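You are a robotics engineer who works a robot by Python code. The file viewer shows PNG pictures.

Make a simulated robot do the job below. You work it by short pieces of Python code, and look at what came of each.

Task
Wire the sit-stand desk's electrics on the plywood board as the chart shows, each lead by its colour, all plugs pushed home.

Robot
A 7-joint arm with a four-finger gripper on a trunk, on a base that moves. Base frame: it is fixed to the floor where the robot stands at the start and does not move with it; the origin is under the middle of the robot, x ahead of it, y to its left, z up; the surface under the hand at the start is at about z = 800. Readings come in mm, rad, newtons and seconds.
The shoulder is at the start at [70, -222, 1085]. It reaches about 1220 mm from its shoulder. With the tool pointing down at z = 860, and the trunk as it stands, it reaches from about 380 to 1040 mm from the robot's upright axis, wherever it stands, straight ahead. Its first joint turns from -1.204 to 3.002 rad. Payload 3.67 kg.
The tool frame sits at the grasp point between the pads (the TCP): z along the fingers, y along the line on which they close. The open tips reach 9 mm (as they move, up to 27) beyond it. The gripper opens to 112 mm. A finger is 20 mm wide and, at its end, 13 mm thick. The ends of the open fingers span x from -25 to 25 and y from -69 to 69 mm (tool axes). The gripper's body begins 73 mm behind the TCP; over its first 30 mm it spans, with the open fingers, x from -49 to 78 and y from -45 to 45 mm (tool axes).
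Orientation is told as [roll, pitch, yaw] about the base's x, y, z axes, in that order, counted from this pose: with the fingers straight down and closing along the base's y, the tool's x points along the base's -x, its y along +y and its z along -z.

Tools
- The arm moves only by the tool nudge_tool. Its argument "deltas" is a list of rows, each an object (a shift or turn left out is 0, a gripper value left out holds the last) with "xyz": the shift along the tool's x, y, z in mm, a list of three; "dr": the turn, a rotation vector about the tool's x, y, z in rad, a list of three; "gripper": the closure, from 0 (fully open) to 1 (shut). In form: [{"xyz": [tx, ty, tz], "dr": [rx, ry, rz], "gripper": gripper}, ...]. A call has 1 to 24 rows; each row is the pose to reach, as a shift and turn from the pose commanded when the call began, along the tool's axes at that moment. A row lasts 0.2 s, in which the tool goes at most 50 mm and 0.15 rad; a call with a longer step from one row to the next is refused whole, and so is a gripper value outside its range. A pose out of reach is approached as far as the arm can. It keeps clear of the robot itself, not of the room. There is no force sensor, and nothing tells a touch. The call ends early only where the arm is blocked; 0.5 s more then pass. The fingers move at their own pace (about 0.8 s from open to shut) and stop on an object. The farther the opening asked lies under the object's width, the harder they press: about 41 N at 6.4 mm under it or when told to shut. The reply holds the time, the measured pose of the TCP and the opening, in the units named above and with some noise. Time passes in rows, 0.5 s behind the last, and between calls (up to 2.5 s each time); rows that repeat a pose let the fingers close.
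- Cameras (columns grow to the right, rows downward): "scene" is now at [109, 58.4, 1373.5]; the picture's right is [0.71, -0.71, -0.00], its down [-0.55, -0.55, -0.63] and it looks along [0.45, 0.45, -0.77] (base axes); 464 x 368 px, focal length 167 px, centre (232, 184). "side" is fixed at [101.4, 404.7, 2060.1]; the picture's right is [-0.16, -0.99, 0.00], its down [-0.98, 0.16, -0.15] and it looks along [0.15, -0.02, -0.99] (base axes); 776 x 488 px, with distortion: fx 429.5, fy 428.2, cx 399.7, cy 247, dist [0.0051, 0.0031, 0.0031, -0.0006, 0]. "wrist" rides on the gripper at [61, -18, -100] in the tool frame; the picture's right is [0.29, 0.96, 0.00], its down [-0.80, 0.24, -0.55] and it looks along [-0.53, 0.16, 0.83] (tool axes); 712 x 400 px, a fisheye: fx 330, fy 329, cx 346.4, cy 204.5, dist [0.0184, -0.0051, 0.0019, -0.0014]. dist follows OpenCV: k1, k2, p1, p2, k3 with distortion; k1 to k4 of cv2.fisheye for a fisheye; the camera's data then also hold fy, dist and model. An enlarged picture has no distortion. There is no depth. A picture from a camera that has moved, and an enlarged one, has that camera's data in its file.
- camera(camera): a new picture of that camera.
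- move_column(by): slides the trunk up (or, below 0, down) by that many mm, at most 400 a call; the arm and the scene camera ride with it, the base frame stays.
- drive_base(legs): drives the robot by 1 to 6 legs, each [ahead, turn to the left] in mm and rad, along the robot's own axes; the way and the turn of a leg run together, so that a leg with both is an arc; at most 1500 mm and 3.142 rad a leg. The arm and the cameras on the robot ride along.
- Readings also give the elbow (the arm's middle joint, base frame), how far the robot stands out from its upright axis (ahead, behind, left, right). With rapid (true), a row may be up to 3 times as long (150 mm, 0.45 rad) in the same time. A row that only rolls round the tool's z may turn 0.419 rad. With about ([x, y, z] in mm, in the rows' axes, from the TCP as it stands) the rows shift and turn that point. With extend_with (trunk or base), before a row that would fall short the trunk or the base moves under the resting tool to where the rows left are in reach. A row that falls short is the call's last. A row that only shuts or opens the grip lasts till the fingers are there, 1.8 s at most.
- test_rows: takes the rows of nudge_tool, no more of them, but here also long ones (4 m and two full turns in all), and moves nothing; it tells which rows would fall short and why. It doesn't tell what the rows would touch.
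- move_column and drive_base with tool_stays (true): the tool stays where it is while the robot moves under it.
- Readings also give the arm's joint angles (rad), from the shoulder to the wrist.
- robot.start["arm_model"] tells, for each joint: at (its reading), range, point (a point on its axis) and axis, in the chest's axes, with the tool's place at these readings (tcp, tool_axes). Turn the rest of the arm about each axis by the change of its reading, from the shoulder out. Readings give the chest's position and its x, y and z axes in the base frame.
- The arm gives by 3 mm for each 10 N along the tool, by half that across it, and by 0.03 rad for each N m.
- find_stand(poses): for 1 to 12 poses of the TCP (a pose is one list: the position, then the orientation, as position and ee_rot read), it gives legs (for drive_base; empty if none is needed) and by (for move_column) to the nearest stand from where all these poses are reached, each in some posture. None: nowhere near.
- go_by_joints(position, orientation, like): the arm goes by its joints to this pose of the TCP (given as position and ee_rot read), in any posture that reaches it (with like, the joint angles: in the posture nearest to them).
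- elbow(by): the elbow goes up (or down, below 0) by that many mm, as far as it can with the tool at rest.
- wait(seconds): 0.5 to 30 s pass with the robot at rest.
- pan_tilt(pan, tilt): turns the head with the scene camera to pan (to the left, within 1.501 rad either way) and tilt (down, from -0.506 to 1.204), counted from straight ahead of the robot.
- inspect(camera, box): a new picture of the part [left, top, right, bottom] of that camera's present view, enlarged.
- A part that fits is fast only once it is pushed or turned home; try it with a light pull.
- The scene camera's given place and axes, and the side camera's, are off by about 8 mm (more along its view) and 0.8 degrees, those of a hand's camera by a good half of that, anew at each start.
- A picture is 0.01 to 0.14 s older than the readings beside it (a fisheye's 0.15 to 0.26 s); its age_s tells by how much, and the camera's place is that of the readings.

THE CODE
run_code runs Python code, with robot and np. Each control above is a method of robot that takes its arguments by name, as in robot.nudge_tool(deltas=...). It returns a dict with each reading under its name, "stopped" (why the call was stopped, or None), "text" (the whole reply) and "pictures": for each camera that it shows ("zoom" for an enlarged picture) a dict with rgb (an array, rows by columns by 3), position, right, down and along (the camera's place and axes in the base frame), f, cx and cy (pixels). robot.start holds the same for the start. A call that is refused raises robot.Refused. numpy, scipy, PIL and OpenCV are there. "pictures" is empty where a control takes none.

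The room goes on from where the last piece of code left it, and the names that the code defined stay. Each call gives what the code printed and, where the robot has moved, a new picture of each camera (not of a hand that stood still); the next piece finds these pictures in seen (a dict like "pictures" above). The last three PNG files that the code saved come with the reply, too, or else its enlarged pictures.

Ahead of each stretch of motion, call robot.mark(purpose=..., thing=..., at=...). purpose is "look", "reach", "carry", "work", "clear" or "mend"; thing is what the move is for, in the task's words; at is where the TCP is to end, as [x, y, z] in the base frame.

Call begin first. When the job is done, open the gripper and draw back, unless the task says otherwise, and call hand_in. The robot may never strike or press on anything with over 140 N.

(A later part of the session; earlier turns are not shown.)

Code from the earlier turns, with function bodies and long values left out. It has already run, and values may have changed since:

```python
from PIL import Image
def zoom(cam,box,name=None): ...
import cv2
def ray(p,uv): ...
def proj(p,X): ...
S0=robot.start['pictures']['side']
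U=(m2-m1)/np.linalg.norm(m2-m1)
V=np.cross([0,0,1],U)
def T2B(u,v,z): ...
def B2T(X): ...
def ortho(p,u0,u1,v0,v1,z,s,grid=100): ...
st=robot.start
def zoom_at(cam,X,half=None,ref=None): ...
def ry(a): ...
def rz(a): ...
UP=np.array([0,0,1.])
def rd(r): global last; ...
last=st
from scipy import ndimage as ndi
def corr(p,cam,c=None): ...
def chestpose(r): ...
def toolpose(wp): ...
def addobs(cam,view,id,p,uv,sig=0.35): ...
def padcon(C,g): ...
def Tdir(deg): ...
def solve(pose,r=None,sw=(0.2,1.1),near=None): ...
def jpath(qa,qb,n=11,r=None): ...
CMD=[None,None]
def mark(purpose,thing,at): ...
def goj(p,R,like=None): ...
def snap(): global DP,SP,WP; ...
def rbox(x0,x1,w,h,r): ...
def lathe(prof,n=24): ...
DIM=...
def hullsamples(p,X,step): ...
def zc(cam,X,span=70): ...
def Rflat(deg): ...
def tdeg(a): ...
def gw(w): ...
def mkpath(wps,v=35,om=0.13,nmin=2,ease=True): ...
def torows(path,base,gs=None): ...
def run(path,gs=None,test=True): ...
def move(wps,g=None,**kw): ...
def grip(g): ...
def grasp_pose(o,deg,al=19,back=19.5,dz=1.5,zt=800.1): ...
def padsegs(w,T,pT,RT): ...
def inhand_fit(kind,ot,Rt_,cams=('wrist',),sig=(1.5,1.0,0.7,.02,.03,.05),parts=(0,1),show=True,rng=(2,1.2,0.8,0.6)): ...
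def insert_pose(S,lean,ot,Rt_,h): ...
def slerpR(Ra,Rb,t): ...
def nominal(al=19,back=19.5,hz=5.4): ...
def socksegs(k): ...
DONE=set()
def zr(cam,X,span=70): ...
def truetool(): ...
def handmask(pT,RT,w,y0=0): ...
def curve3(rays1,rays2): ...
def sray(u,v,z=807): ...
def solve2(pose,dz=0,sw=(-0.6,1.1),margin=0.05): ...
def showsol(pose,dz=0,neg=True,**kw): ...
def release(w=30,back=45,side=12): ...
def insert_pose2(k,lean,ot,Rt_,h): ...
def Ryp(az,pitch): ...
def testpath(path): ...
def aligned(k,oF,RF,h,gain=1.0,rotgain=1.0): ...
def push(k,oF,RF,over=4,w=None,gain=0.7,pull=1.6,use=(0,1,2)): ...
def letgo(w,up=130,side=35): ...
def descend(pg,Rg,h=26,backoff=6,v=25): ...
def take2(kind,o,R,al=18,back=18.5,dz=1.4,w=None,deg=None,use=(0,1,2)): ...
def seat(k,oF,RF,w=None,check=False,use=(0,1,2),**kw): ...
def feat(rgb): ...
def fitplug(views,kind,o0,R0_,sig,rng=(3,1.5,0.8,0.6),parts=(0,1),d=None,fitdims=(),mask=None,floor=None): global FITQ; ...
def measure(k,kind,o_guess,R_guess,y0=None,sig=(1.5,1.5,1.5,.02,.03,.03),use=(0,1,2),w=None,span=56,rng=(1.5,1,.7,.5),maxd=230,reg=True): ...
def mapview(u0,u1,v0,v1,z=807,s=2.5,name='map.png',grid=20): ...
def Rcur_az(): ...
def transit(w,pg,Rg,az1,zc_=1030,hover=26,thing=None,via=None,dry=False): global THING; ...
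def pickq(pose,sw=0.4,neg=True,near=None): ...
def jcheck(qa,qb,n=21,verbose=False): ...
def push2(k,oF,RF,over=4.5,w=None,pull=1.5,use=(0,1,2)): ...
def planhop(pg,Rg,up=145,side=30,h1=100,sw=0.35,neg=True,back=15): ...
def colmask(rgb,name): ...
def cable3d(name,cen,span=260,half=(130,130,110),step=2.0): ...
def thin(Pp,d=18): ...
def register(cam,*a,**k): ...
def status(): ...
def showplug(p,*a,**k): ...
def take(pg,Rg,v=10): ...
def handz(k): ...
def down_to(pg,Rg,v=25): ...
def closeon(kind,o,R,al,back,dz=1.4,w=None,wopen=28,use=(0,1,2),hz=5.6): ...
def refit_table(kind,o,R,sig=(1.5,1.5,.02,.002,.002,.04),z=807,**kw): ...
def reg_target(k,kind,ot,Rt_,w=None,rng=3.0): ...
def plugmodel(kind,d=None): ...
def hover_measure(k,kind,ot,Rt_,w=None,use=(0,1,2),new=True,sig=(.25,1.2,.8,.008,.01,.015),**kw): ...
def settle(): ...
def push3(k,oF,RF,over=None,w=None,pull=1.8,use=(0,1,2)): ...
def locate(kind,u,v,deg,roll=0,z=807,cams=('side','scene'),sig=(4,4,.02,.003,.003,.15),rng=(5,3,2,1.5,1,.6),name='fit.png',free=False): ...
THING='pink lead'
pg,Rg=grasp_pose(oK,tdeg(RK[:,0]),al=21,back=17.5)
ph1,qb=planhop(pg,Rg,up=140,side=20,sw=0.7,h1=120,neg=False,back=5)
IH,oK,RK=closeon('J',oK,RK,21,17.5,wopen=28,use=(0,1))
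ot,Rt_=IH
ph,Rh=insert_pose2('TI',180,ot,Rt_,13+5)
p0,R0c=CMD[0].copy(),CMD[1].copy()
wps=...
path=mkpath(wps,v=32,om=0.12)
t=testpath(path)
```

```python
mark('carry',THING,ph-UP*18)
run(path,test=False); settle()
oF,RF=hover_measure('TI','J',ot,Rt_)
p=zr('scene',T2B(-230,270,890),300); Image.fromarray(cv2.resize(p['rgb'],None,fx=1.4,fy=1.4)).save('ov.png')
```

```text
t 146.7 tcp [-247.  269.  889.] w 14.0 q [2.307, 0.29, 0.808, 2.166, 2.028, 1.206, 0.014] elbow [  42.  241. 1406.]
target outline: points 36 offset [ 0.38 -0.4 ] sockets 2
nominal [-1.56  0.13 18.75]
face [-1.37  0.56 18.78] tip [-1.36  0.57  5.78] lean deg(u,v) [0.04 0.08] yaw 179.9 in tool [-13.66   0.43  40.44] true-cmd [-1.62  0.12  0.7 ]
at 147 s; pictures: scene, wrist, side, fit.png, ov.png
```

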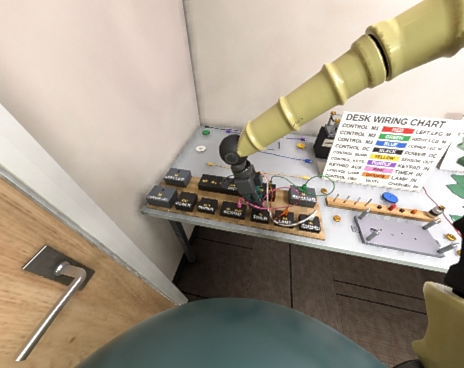

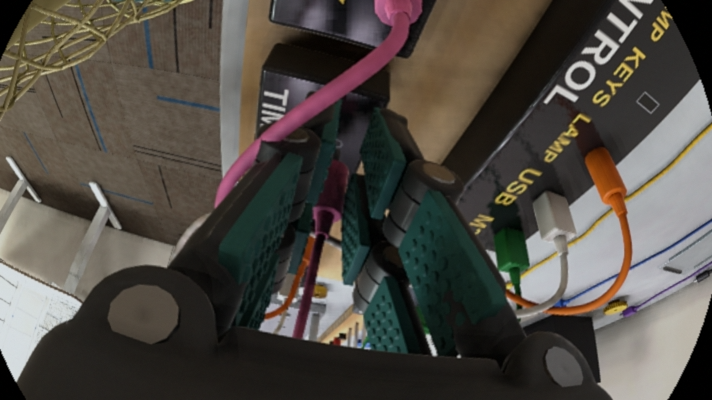

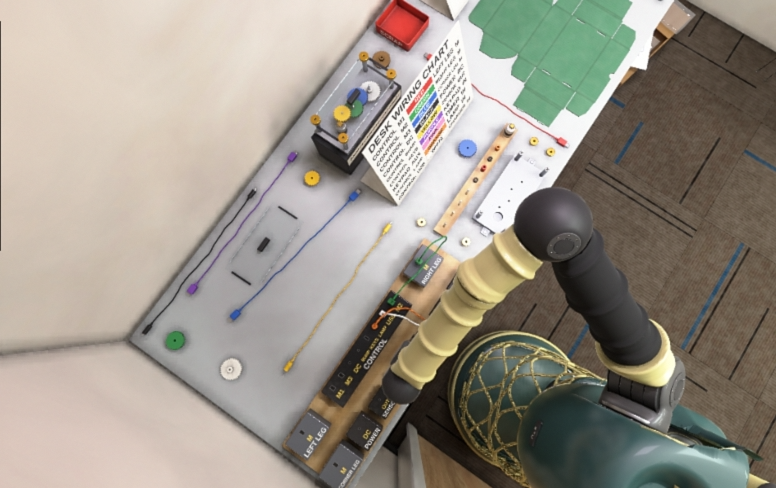

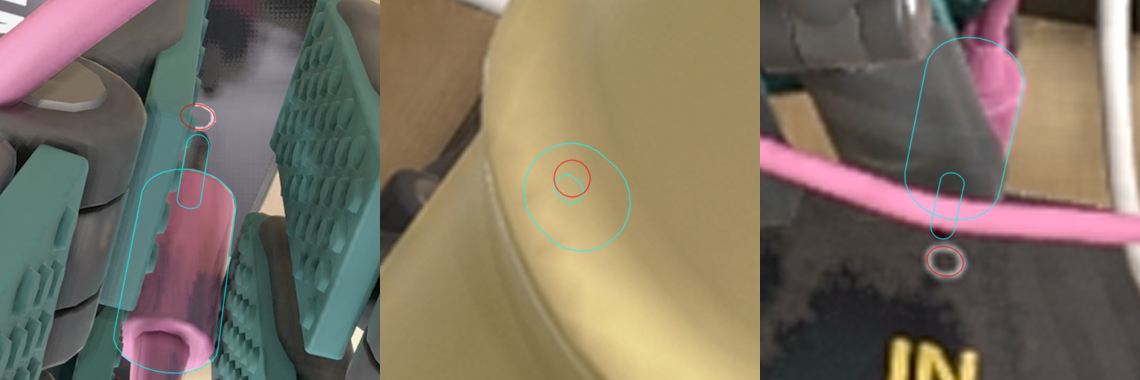

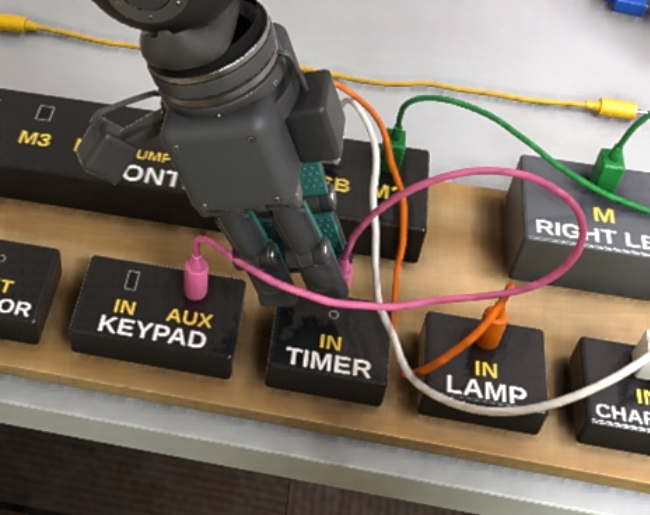

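```python
oS,RS=push3('TI',oF,RF,use=(0,2))
mapview(-720,140,640,980,s=1.5,grid=50)
p=zr('scene',T2B(-280,850,810),520); Image.fromarray(cv2.resize(p['rgb'],None,fx=2,fy=2,interpolation=cv2.INTER_CUBIC)).save('ov.png')
```

```text
pushed 5.5: hand held back by 4.5 face by hand -0.6 sockets 1 w 14.0 t 148.7
face [-0.18 -0.05 -0.43] tip [ -0.14  -0.04 -13.43] lean deg(u,v) [0.17 0.06] yaw 179.9 in tool [-13.25   0.22  40.07] true-cmd [-1.53  0.14  5.2 ]
pulled: hand held back by -2.7 face by hand -1.3 sockets 1 w 14.0 t 149.4
face [ 0.14 -0.09 -0.53] tip [  0.13  -0.07 -13.53] lean deg(u,v) [-0.06  0.09] yaw 179.9 in tool [-13.95   0.19  39.77] true-cmd [-1.19  0.22 -1.96]
at 149 s; pictures: scene, wrist, side, fit.png, map.png, ov.png
```

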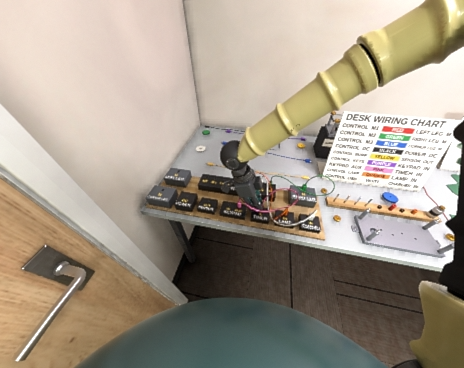

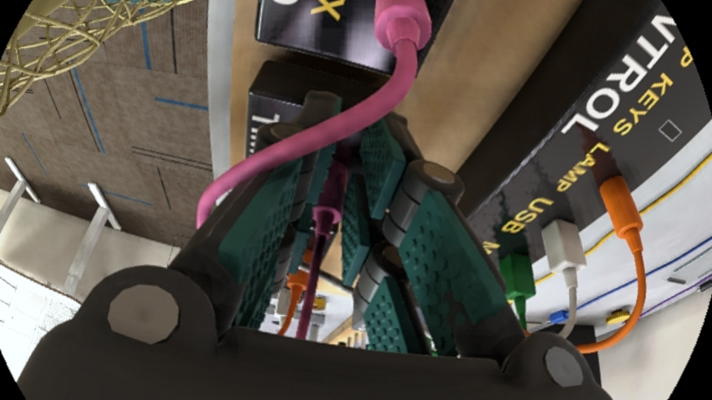

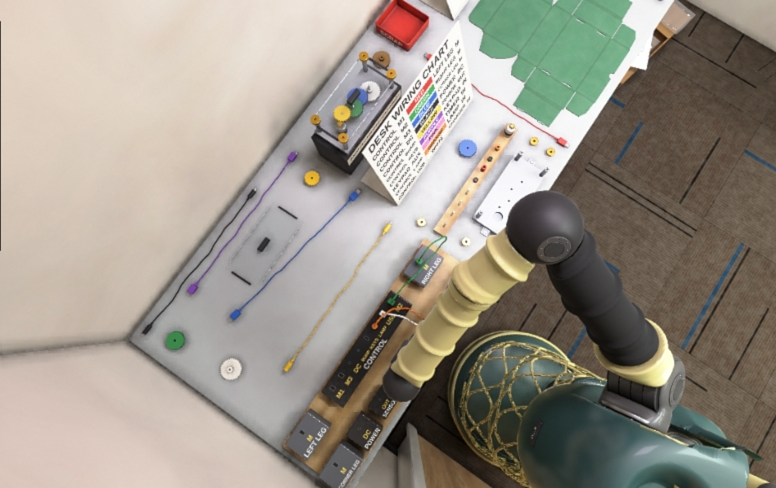

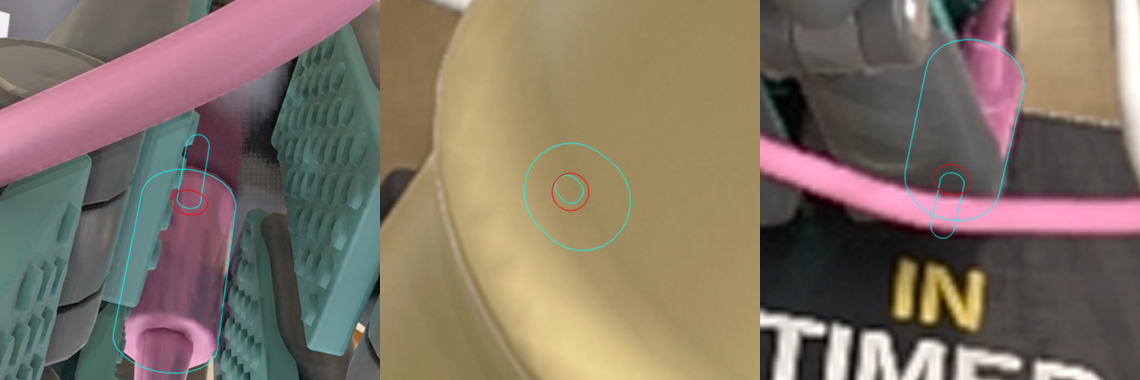

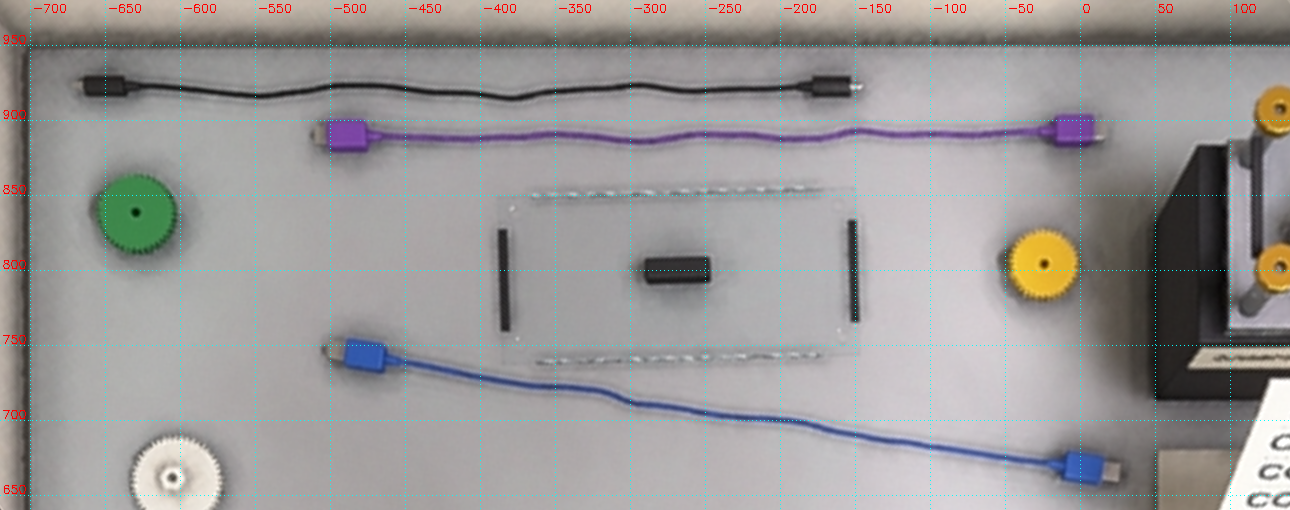

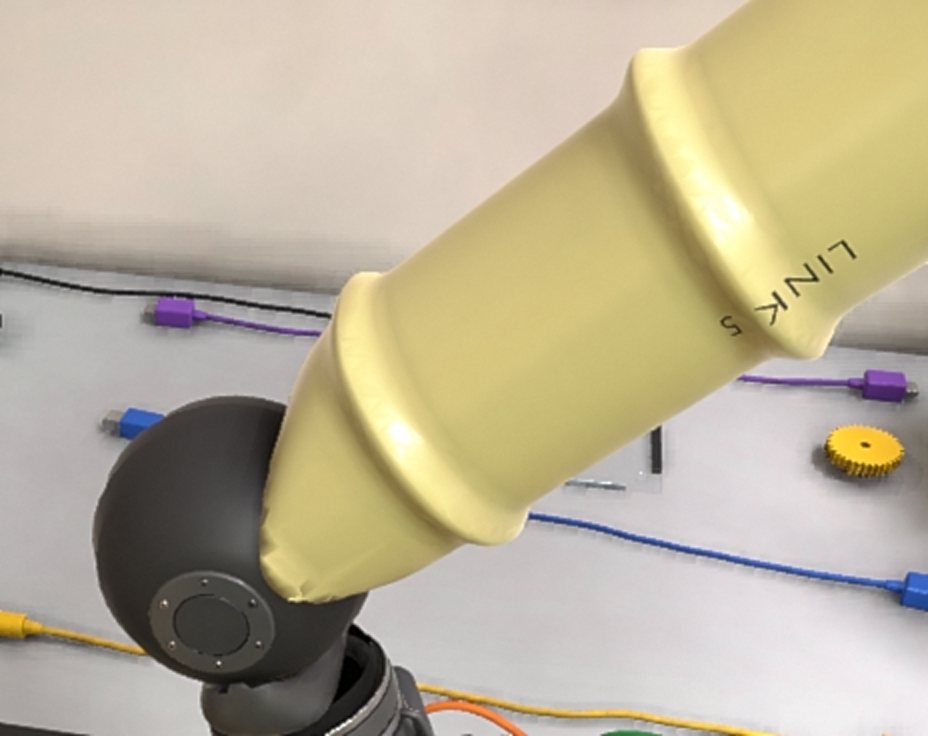

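```python
DONE.add('TI')
oB,RB=locate('M',-490,745,172)
ps=corr(S0,'side'); pc0=corr(st['pictures']['scene'],'scene')
# wall corner from two pictures
def plane(p,a,b):
    o,d1=ray(p,a);_,d2=ray(p,b); n=np.cross(d1,d2); return o,n/np.linalg.norm(n)
pc=corr(SP,'scene')
za=zr('scene',T2B(-735,975,1000),500); zb=zr('side',T2B(-735,975,900),400)
def vline(p,name):
    g=ndi.gaussian_filter(p['rgb'].astype(float).mean(2),1.5); return g
best=[]
ga,gb=vline(za,''),vline(zb,'')
for u in np.arange(-770,-690,2.):
    for v in np.arange(945,1020,2.):
        X=np.array([T2B(u,v,z) for z in np.arange(850,1050,10.)]); s=0
        for p,g in((za,ga),(zb,gb)): s+=ndi.map_coordinates(g,proj(p,X).T[::-1],order=1,mode='nearest').mean()
        best.append((s,u,v))
print(sorted(best)[:5])
a=zr('side',T2B(-270,800,810),260); b=zr('wrist',T2B(-270,800,810),200)
z0=zoom_at('side',T2B(-380,790,805),ref=corr(DP,'side'))
b=zr('scene',T2B(-150,800,810),120)
Image.fromarray(np.hstack([cv2.resize(a['rgb'],(586,368)),b['rgb'],za['rgb']])).save('ov.png')
pg,Rg=grasp_pose(oB,tdeg(RB[:,0]),al=19,back=19.2)
ph1,qb=planhop(pg,Rg,up=150,side=10,sw=0.5,h1=110)
```

```text
plug [-489.59  743.63  807.  ] heading 170.7 pitch 0.0 roll -0.0
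[(np.float64(227.9818488172544), np.float64(-710.0), np.float64(955.0)), (np.float64(229.429242817515), np.float64(-712.0), np.float64(957.0)), (np.float64(229.93639271052464), np.float64(-708.0), np.float64(953.0)), (np.float64(232.1773156633014), np.float64(-712.0), np.float64(959.0)), (np.float64(232.77055417296685), np.float64(-708.0), np.float64(951.0))]
[ 2.5   0.32  0.87  2.11  2.24  1.35 -0.14] [ 1.95  0.18  0.49  1.08  1.02 -0.78  1.11]
t tcp(3) zmin umin umax vmax wrist(3) elbow(3)
0.0 [-255  270 1022  988 -358 -222  315 -334  270 1229   70  174 1473]
0.2 [-343  431  985  950 -421 -294  472 -338  376 1200   49  216 1437]
0.4 [-403  580  979  936 -447 -328  624 -326  476 1159   30  254 1395]
0.6 [-437  685  985  943 -484 -347  729 -302  565 1112   11  286 1348]
0.8 [-450  736  978  941 -495 -349  776 -269  640 1063   -6  313 1298]
1.0 [-439  735  944  911 -477 -330  771 -232  702 1016  -22  333 1244]
at 149 s; pictures: fit.png, ov.png
```

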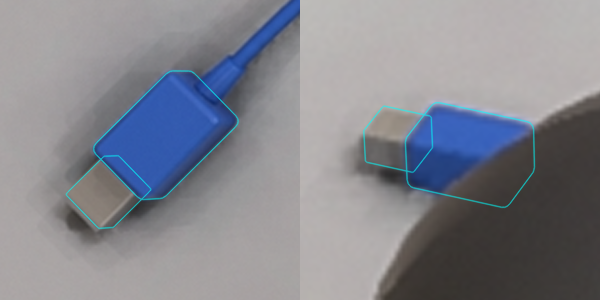

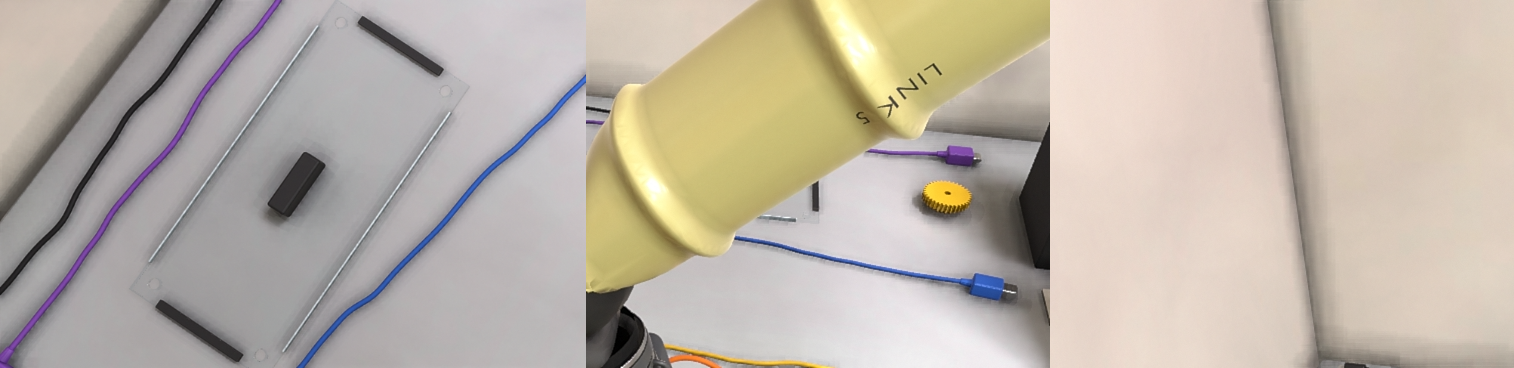

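```python
letgo(30,up=150,side=14)
THING='blue lead'; mark('reach',THING,pg); goj(ph1,Rg,qb); down_to(pg,Rg); settle(); snap()
IH,oB,RB=closeon('M',oB,RB,19,19.2,wopen=30,use=(0,1))
assert IH is not None and 16<last['gripper_width']<20
ot,Rt_=IH
ph,Rh=insert_pose2('M3',180,ot,Rt_,11.5+5)
p0,R0c=CMD[0].copy(),CMD[1].copy()
wps=[(p0+UP*40-V*8,R0c),(T2B(-455,610,935),Ryp(174,55)),(ph+UP*40+V*45,Ryp(180,100)),(ph,Rh)]
path=mkpath(wps,v=30,om=0.12); t=testpath(path); print(len(path),t)
mark('carry',THING,ph-UP*17)
run(path); settle()
oF,RF=hover_measure('M3','M',ot,Rt_)
```

```text
t 157.4 tcp [-455.  739.  834.] w 29.5 q [1.78, 0.15, 0.524, 0.984, 1.038, -0.775, 1.021] elbow [ -42.  350. 1160.]
plug [-487.74  743.14  807.  ] heading 170.1 pitch 0.0 moved [-1.91  0.19 -0.  ] true-cmd [-0.6   0.04 -0.25] reg 0
offset in grip (along, across, up) [-2.49  0.09  0.07] yaw 0.6
NOT CLOSED
Traceback (most recent call last):
  File "code80", line 4, in <module>
    assert IH is not None and 16<last['gripper_width']<20
           ^^^^^^^^^^^^^^^^^^^^^^^^^^^^^^^^^^^^^^^^^^^^^^
AssertionError
at 158 s; pictures: scene, wrist, side, fit.png
```

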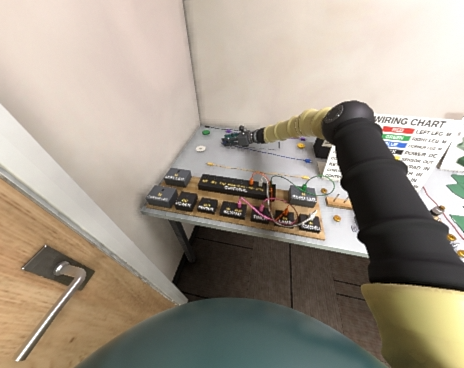

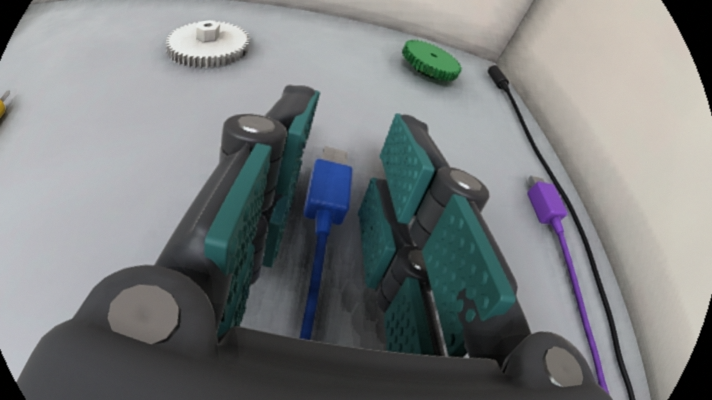

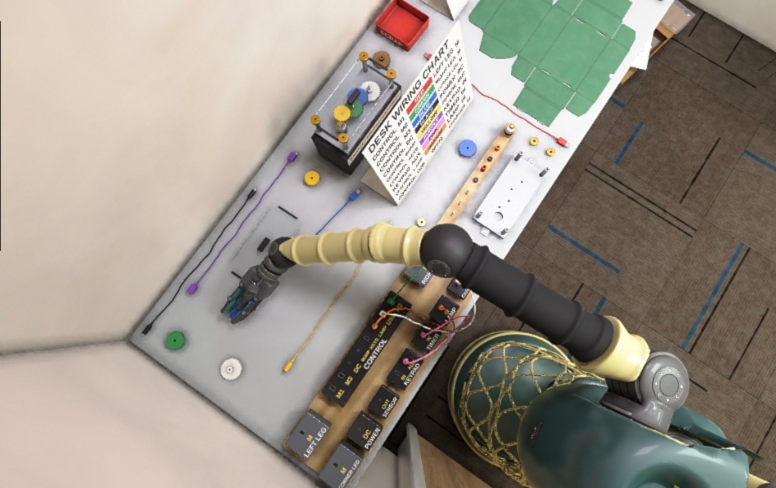

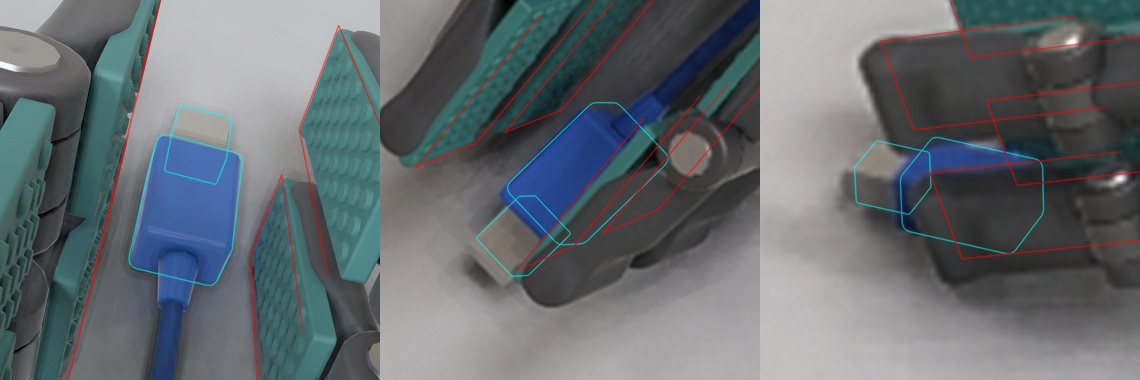

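```python
a=Tdir(170.5)
run([(CMD[0]-a*2.2,CMD[1])]*2+[(CMD[0]-a*2.2,CMD[1])],[None,None,1.0],test=False); status()
assert 16<last['gripper_width']<20
ot,Rt_=nominal(19,19.2,5.6)
ph,Rh=insert_pose2('M3',180,ot,Rt_,11.5+5)
p0,R0c=CMD[0].copy(),CMD[1].copy()
wps=[(p0+UP*40-V*8,R0c),(T2B(-455,610,935),Ryp(174,55)),(ph+UP*40+V*45,Ryp(180,100)),(ph,Rh)]
path=mkpath(wps,v=30,om=0.12); t=testpath(path); print(len(path),t)
mark('carry',THING,ph-UP*17)
run(path); settle()
oF,RF=hover_measure('M3','M',ot,Rt_)
```

```text
t 158.8 tcp [-453.  738.  834.] w 18.0 q [1.782, 0.157, 0.525, 0.991, 1.038, -0.775, 1.016] elbow [ -38.  352. 1162.]
18 every row is in reach
t 164.9 tcp [-461.  392.  899.] w 18.0 q [2.361, -0.269, 0.569, 1.564, -0.511, -1.096, 2.662] elbow [-230.  174. 1415.]
target outline: points 27 offset [ 0.27 -0.02] sockets 3
nominal [-1.47  0.39 15.51]
face [-0.27 -0.14 13.93] tip [-0.1  -0.21  2.43] lean deg(u,v) [ 0.88 -0.34] yaw 180.0 in tool [-14.08  -0.53  44.72] true-cmd [-1.34  0.55 -0.9 ]
at 165 s; pictures: scene, wrist, side, fit.png
```

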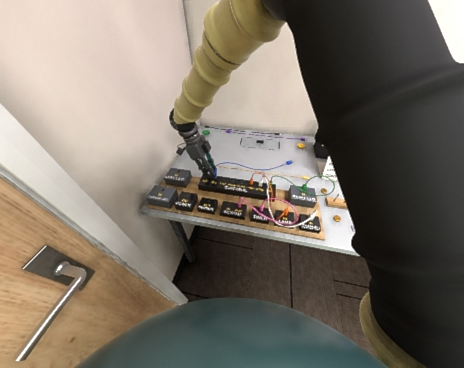

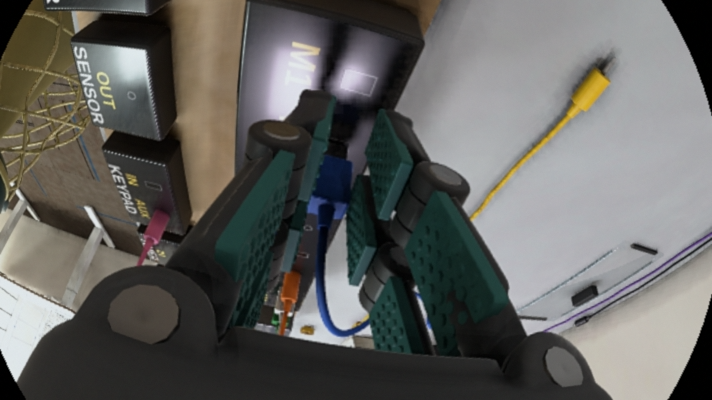

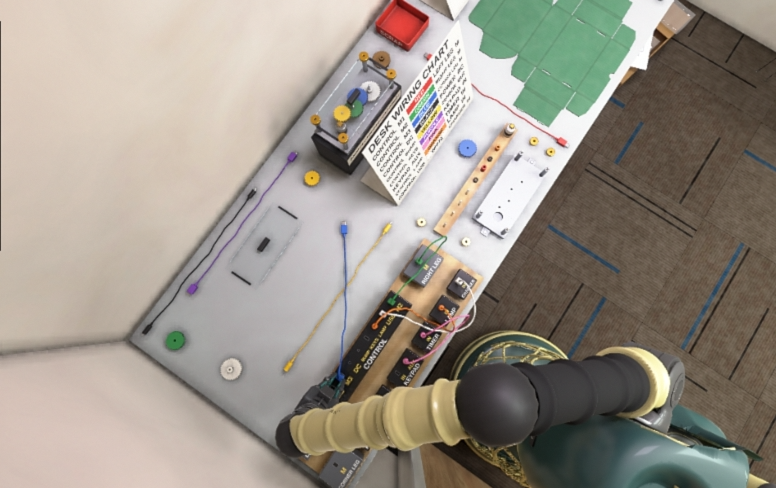

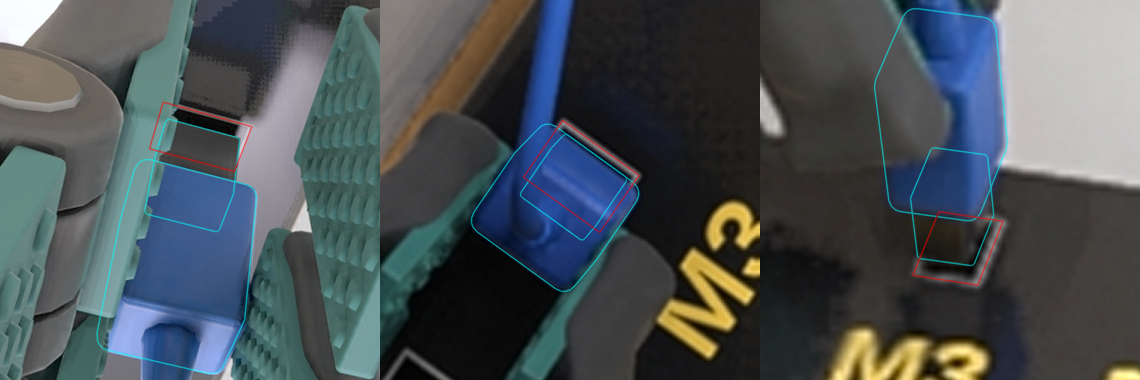

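```python
oS,RS=push3('M3',oF,RF)
def findplug(color,box,z=807):
    "rough pose from the side camera: thickest blob of the colour, and its cable's direction"
    u0,u1,v0,v1=box; pc=corr(DP,'side'); q=proj(pc,np.array([T2B(u,v,z) for u in(u0,u1) for v in(v0,v1)])); lo=np.maximum(q.min(0),0); hi=np.minimum(q.max(0),[776,488])
    p=corr(zoom('side',[float(lo[0]),float(lo[1]),float(hi[0]),float(hi[1])]),'side'); im=ortho(p,u0,u1,v0,v1,z,2,grid=0)
    m=colmask(im,color) if color!='black' else im.max(2)<75
    m=ndi.binary_closing(m,iterations=2); d=ndi.distance_transform_edt(m); core=d>max(d.max()-3.5,9); lab,n=ndi.label(core); core=lab==lab[np.unravel_index(d.argmax(),d.shape)]
    c=np.array(ndi.center_of_mass(core))[::-1]; yy,xx=np.nonzero(m); r=np.hypot(xx-c[0],yy-c[1]); s=(r>36)&(r<56)
    e=c-np.array([xx[s].mean(),yy[s].mean()]); deg=np.degrees(np.arctan2(-e[1],e[0])); u=u0+c[0]/2; v=v1-c[1]/2
    print('rough',round(u),round(v),round(deg),'half width',d.max()/2)
    return u+13*np.cos(np.radians(deg)),v+13*np.sin(np.radians(deg)),deg
u,v,deg=findplug('blue',(-180,0,540,720))
oB,RB=locate('M',u,v,deg,name='fit2.png')
```

```text
pushed 7: hand held back by 6.0 face by hand -0.6 sockets 3 w 18.0 t 166.5
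face [ 0.29  0.01 -0.44] tip [  0.38  -0.03 -11.94] lean deg(u,v) [ 0.43 -0.17] yaw 180.1 in tool [-13.93  -0.42  44.47] true-cmd [-1.28  0.31  5.14]
pulled: hand held back by -1.6 face by hand -0.1 sockets 3 w 18.0 t 167.2
face [ 0.5   0.08 -0.02] tip [  0.53   0.05 -11.52] lean deg(u,v) [ 0.13 -0.15] yaw 180.1 in tool [-13.98  -0.55  44.64] true-cmd [-0.71  0.55 -2.47]
rough -98 631 38 half width 9.300537618869138
plug [-87.89 639.03 807.  ] heading 37.5 pitch -0.0 roll 0.0
at 167 s; pictures: scene, wrist, side, fit.png, fit2.png
```

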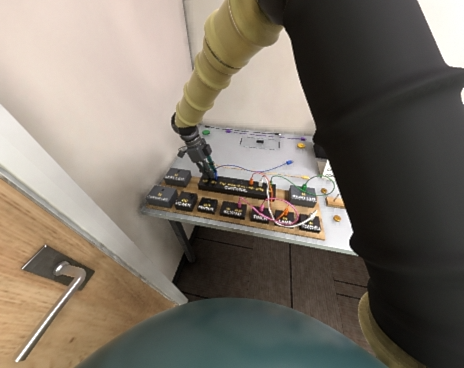

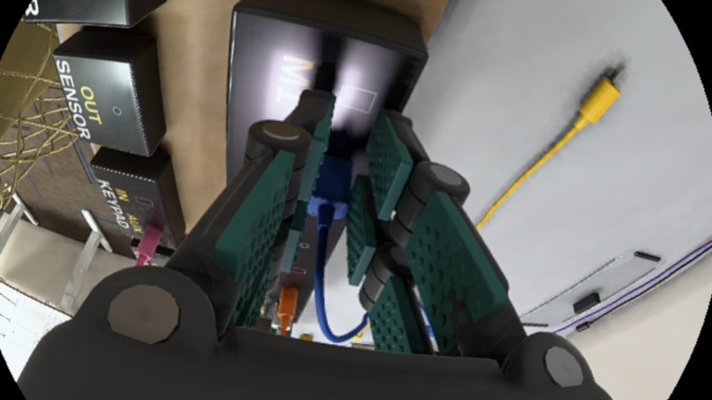

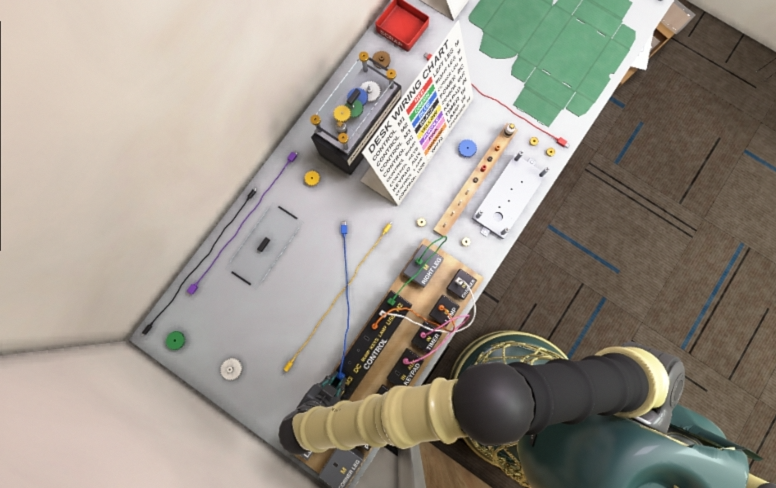

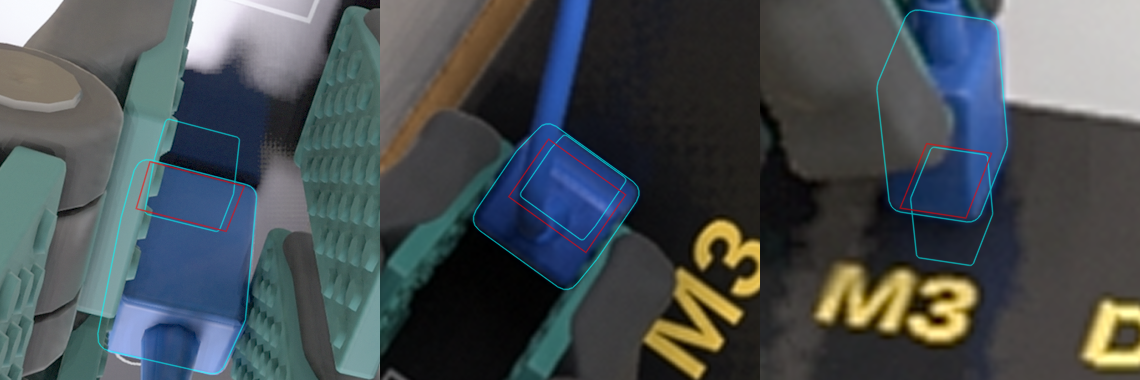

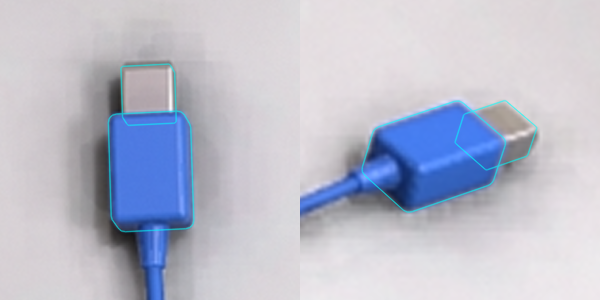

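```python
DONE.add('M3')
pg,Rg=grasp_pose(oB,tdeg(RB[:,0]),al=18,back=18.7)
showsol((pg,Rg),neg=True,sw=(-0.2,0.8))
ph1,qb=planhop(pg,Rg,up=140,side=15,sw=0.35,h1=120)
```

```text
-0.17 [ 2.13 -0.31 -0.01  1.66 -1.56 -1.04 -0.46] [-247.  243. 1314.]
    0.0 [ 2.12 -0.19  0.11  1.66 -1.67 -1.17 -0.47] [-192.  267. 1319.]
    0.17 [ 2.1  -0.07  0.23  1.66 -1.77 -1.31 -0.49] [-136.  288. 1314.]
    0.35 [ 2.06  0.05  0.36  1.66 -1.88 -1.44 -0.52] [ -81.  307. 1299.]
    0.52 [ 2.01  0.17  0.49  1.66 -1.99 -1.56 -0.57] [ -29.  322. 1275.]
    0.7 [ 1.95  0.27  0.62  1.66 -2.1  -1.68 -0.63] [  20.  332. 1241.]
[ 2.51 -0.25  0.6   1.5  -0.41 -1.26  2.57] [ 2.25  0.07  0.4   1.73 -1.8  -1.45 -0.64]
t tcp(3) zmin umin umax vmax wrist(3) elbow(3)
0.0 [-475  392 1029  995 -576 -443  437 -545  391 1239 -216  126 1468]
0.2 [-390  448 1010  968 -476 -343  496 -497  422 1202 -187  156 1458]
0.4 [-310  497  995  949 -393 -270  533 -448  447 1161 -158  186 1443]
0.6 [-239  541  982  938 -336 -193  584 -397  465 1117 -128  213 1426]
0.8 [-178  578  969  922 -285 -137  624 -346  476 1070  -98  238 1406]
1.0 [-128  608  954  921 -221  -84  652 -296  479 1022  -67  260 1384]
at 167 s; pictures: none, as the robot has not moved
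```

```python
def closeon2(kind,o,R,al,back,wopen=28,hz=5.6,w=None):
    "checks by the fixed cameras that the plug has not moved, and by the wrist camera where it lies in the grip"
    settle(); snap()
    o2,R2=refit_table(kind,o,R,w=wopen,use=(0,),z=o[2]); pT,RT=truetool()
    on,Rn=nominal(al,back,hz); e=Rn.T@(RT.T@(o2-pT)-on); ang=np.degrees(np.arcsin((RT.T@R2[:,0])[1]))
    print('offset in grip (along, across, up)',e,'yaw',round(ang,1))
    if abs(e[0])>4 or abs(e[1])>3.5 or abs(ang)>4: print('NOT CLOSED'); return None
    a=R2[:,0]; sh=float(np.clip(e[0]*0.45,-2,2)) if abs(e[0])>1.5 else 0
    pp=CMD[0]+a*sh
    run(([(pp,CMD[1])] if sh else [])+[(pp,CMD[1])],([None] if sh else [])+[1.0],test=False); status()
    assert abs(last['gripper_width']-(w or DIM[kind]['w']))<2
    return on+Rn[:,0]*(e[0]*0.5-sh),Rn
letgo(30,up=140,side=15)
mark('reach',THING,pg); goj(ph1,Rg,qb); down_to(pg,Rg)
ot,Rt_=closeon2('M',oB,RB,18,18.7,wopen=30)
ph,Rh=insert_pose2('CL',0,ot,Rt_,11.5+5)
p0,R0c=CMD[0].copy(),CMD[1].copy()
wps=[(p0+UP*45,R0c),(T2B(-190,540,1020),Ryp(28,48)),(T2B(-320,380,1130),Ryp(10,80)),(T2B(-470,265,1085),Ryp(0,100)),(ph+UP*55+U*12-V*10,Ryp(0,107)),(ph,Rh)]
path=mkpath(wps,v=38,om=0.12); t=testpath(path); print(len(path),t)
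mark('carry',THING,ph-UP*17)
run(path); settle()
oF,RF=hover_measure('CL','M',ot,Rt_)
p=zr('scene',T2B(-540,320,890),380); Image.fromarray(cv2.resize(p['rgb'],None,fx=1.5,fy=1.5)).save('ov.png')
```

```text
t 176.5 tcp [-118.  618.  833.] w 29.9 q [2.079, -0.012, 0.291, 1.66, -1.827, -1.372, -0.503] elbow [-111.  298. 1308.]
plug [-87.67 637.66 806.99] heading 36.8 pitch -0.0 moved [-0.66 -1.22 -0.  ] true-cmd [ 0.1   0.17 -0.53] reg 0
offset in grip (along, across, up) [-0.94 -1.34  0.19] yaw 0.8
t 177.8 tcp [-117.  617.  833.] w 17.8 q [2.079, -0.012, 0.291, 1.662, -1.827, -1.37, -0.501] elbow [-113.  297. 1308.]
26 every row is in reach
t 184.6 tcp [-598.  274.  909.] w 17.8 q [2.286, -0.068, 0.915, 1.81, -0.808, -0.567, -0.075] elbow [-144.  226. 1406.]
target outline: points 32 offset [0.23 0.62] sockets 1
nominal [-0.94  0.36 15.25]
face [-0.73  0.47 14.72] tip [-0.77  0.41  3.22] lean deg(u,v) [-0.18 -0.28] yaw 0.1 in tool [-13.68  -0.11  42.56] true-cmd [-0.98  0.17 -1.22]
at 185 s; pictures: scene, wrist, side, fit.png, ov.png
```

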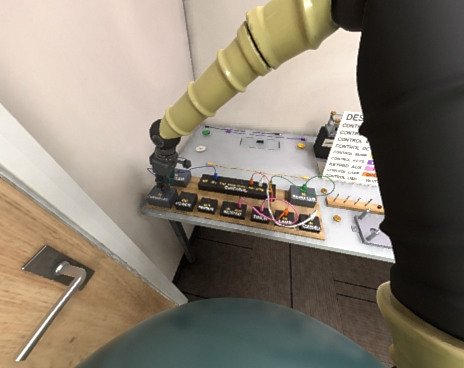

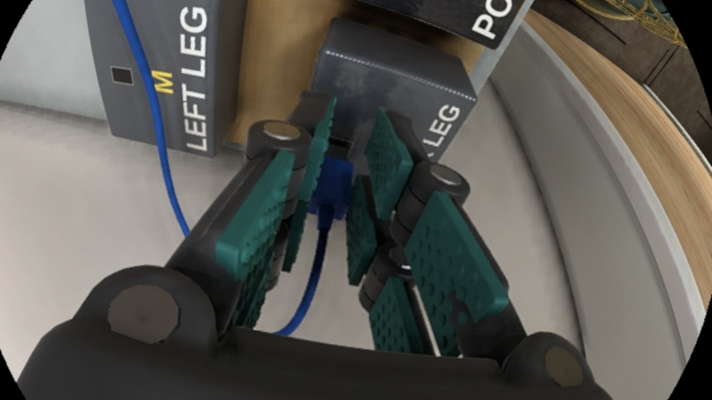

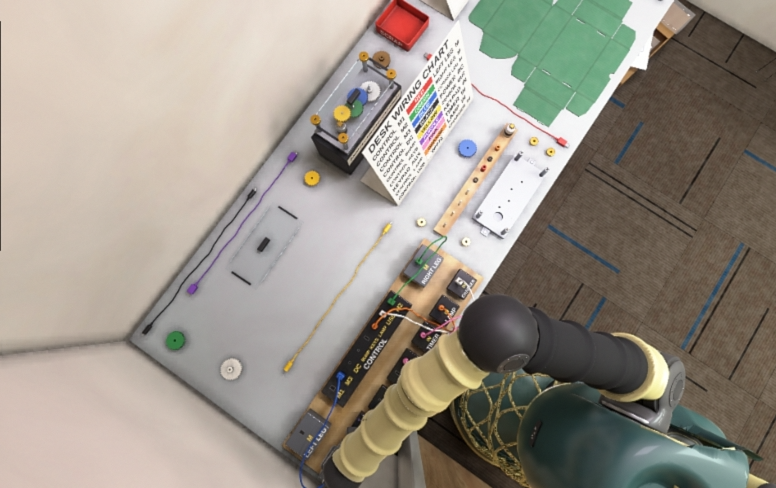

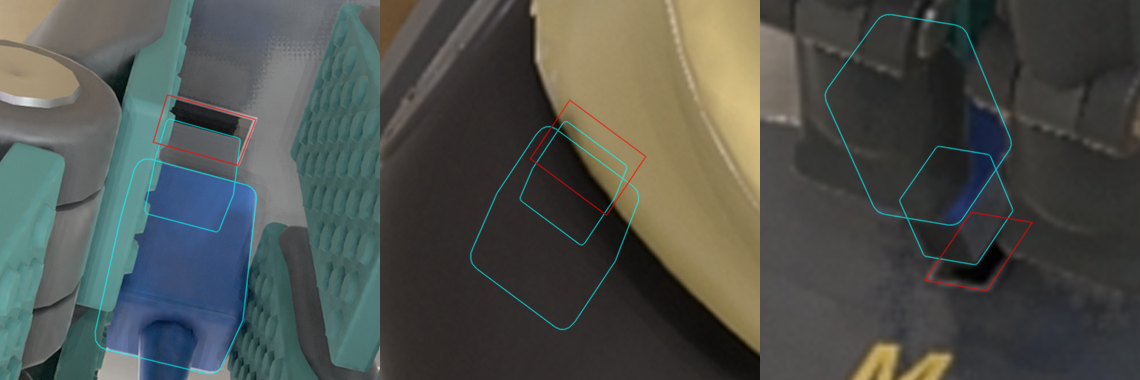

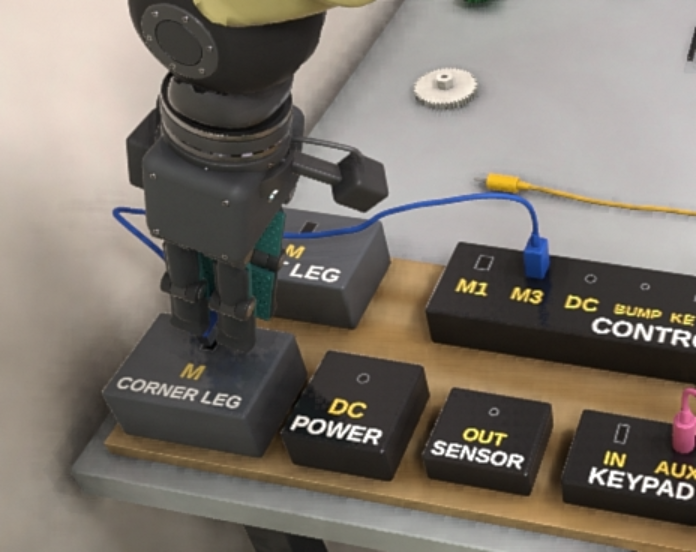

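```python
oF,RF=measure('CL','M',oF,RF,use=(0,2),reg=False,sig=(.4,1,.6,.008,.01,.015),rng=(1.2,.8,.5))
oS,RS=push3('CL',oF,RF,use=(0,2))
```

```text
face [-0.94  0.55 14.44] tip [-1.02  0.42  2.95] lean deg(u,v) [-0.41 -0.63] yaw 0.1 in tool [-13.79  -0.19  42.88] true-cmd [-0.98  0.17 -1.22]
pushed 7: hand held back by 6.3 face by hand -0.4 sockets 1 w 17.8 t 186.2
face [ 0.09 -0.01 -0.75] tip [  0.06  -0.05 -12.25] lean deg(u,v) [-0.14 -0.19] yaw 0.2 in tool [-13.26   0.22  43.08] true-cmd [-0.76  0.68  5.08]
pulled: hand held back by -1.9 face by hand -0.6 sockets 1 w 17.8 t 186.9
face [ 0.09  0.   -0.52] tip [  0.06  -0.04 -12.02] lean deg(u,v) [-0.14 -0.19] yaw 0.2 in tool [-13.69   0.09  42.78] true-cmd [-1.09  0.71 -3.15]
at 187 s; pictures: scene, wrist, side, fit.png
```

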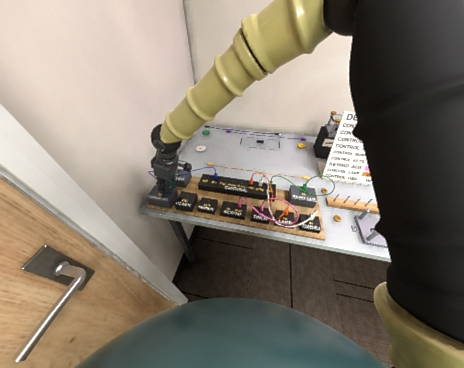

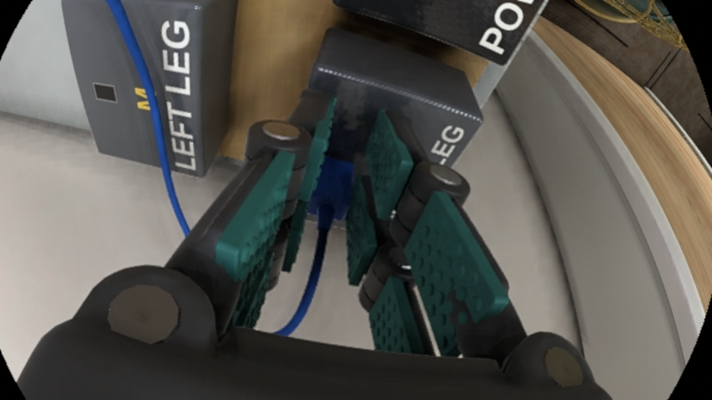

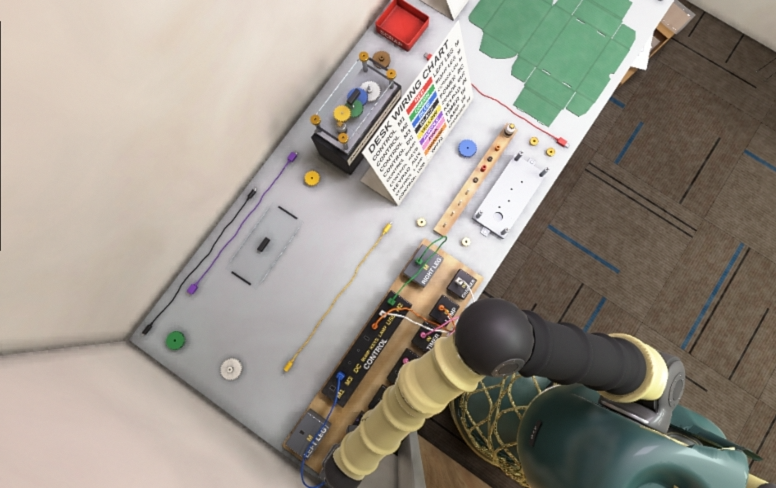

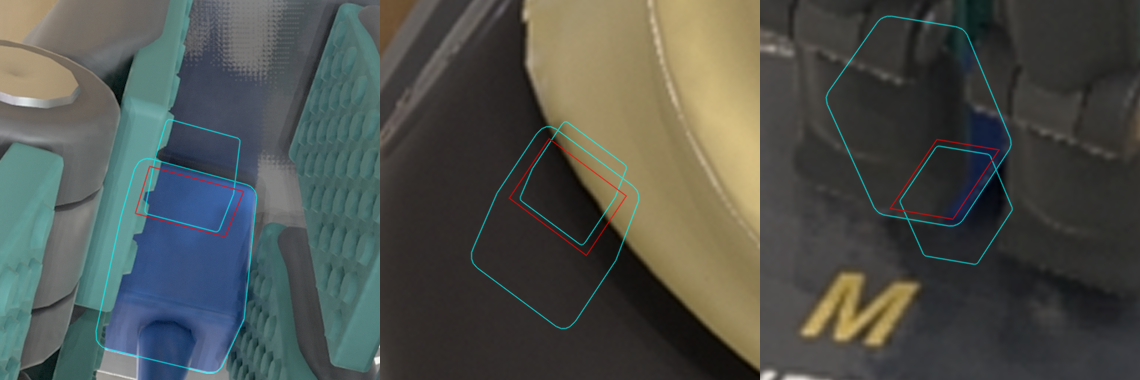

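```python
DONE.add('CL')
letgo(30,up=140,side=45)
THING='purple lead'; mark('reach',THING,T2B(-30,893,833))
c0,Rc0=chestpose(last); x0=np.array(last['robot x, y, heading'])
r=rd(robot.drive_base(legs=[[160,0]])); print(r['text'])
x1=np.array(r['robot x, y, heading']); dR=rz(x1[2]-x0[2]); CMD[0]=np.r_[x1[:2],0]+dR@(CMD[0]-np.r_[x0[:2],0]); CMD[1]=dR@CMD[1]
pT,RT=status(); print(B2T(pT-CMD[0]),B2T(r['chest position']))
oP,RP=locate('U',8,893,0)
pg,Rg=grasp_pose(oP,tdeg(RP[:,0])+1.5,al=18,back=18.7)
showsol((pg,Rg),sw=(-0.2,0.8))
ph1,qb=planhop(pg,Rg,up=0,side=0,sw=0.2,h1=110)
```

```text
time_s: 190.4
position: [-120.8, 710.0, 1036.2]
ee_rot: [-0.004, -0.306, 2.382]
gripper_width: 29.8
joint angles: [2.409, 0.094, 1.012, 1.852, -0.724, -0.754, -0.143]
elbow: [181.5, 317.1, 1458.7]
trunk travel left (down, up): [-533.0, 307.0]
robot x, y, heading: [-262.9, 89.5, 0.98]
stands out: [637.0, 280.0, 300.0, 326.0]
chest position: [-257.0, 90.5, 1084.5]
chest axes: [[0.5581, 0.8298, -0.001], [-0.8298, 0.5581, 0.0001], [0.0006, 0.0008, 1.0]]
head pan, tilt: [0.03, 0.799]
t 190.4 tcp [-578.  431. 1035.] w 29.8 q [2.409, 0.094, 1.012, 1.852, -0.724, -0.754, -0.143] elbow [ -88.  355. 1459.]
[ 7.63  1.83 -0.46] [-248.36 -112.06 1084.5 ]
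plug [  7.83 892.32 807.  ] heading 1.4 pitch 0.0 roll 0.0
    -0.17 [ 1.82 -0.12 -0.15  0.94 -1.07 -1.42 -0.9 ] [-186.  487. 1175.]
    0.0 [ 1.82 -0.05  0.01  0.94 -1.22 -1.5  -0.87] [-153.  495. 1178.]
    0.17 [ 1.82  0.03  0.17  0.94 -1.38 -1.58 -0.85] [-120.  502. 1175.]
    0.35 [ 1.8   0.1   0.33  0.94 -1.53 -1.66 -0.84] [ -88.  507. 1167.]
    0.52 [ 1.77  0.17  0.49  0.94 -1.69 -1.74 -0.84] [ -58.  511. 1153.]
    0.7 [ 1.73  0.24  0.65  0.94 -1.84 -1.82 -0.86] [ -30.  513. 1134.]
[ 2.39  0.09  1.04  1.84 -0.76 -0.77 -0.12] [ 1.96  0.02  0.18  1.   -1.36 -1.62 -0.92]
t tcp(3) zmin umin umax vmax wrist(3) elbow(3)
0.0 [-586  429 1035 1002 -618 -486  474 -519  428 1246  -88  362 1451]
0.2 [-511  574  973  942 -553 -428  611 -496  549 1193  -97  394 1415]
0.4 [-402  696  923  887 -471 -345  730 -450  657 1136 -105  422 1376]
0.6 [-274  789  898  858 -367 -235  824 -389  749 1083 -112  446 1335]
0.8 [-147  853  905  866 -255 -107  887 -320  822 1040 -117  466 1293]
1.0 [ -43  890  944  911 -153   -8  932 -254  879 1012 -122  482 1250]
at 190 s; pictures: scene, wrist, side, fit.png
```

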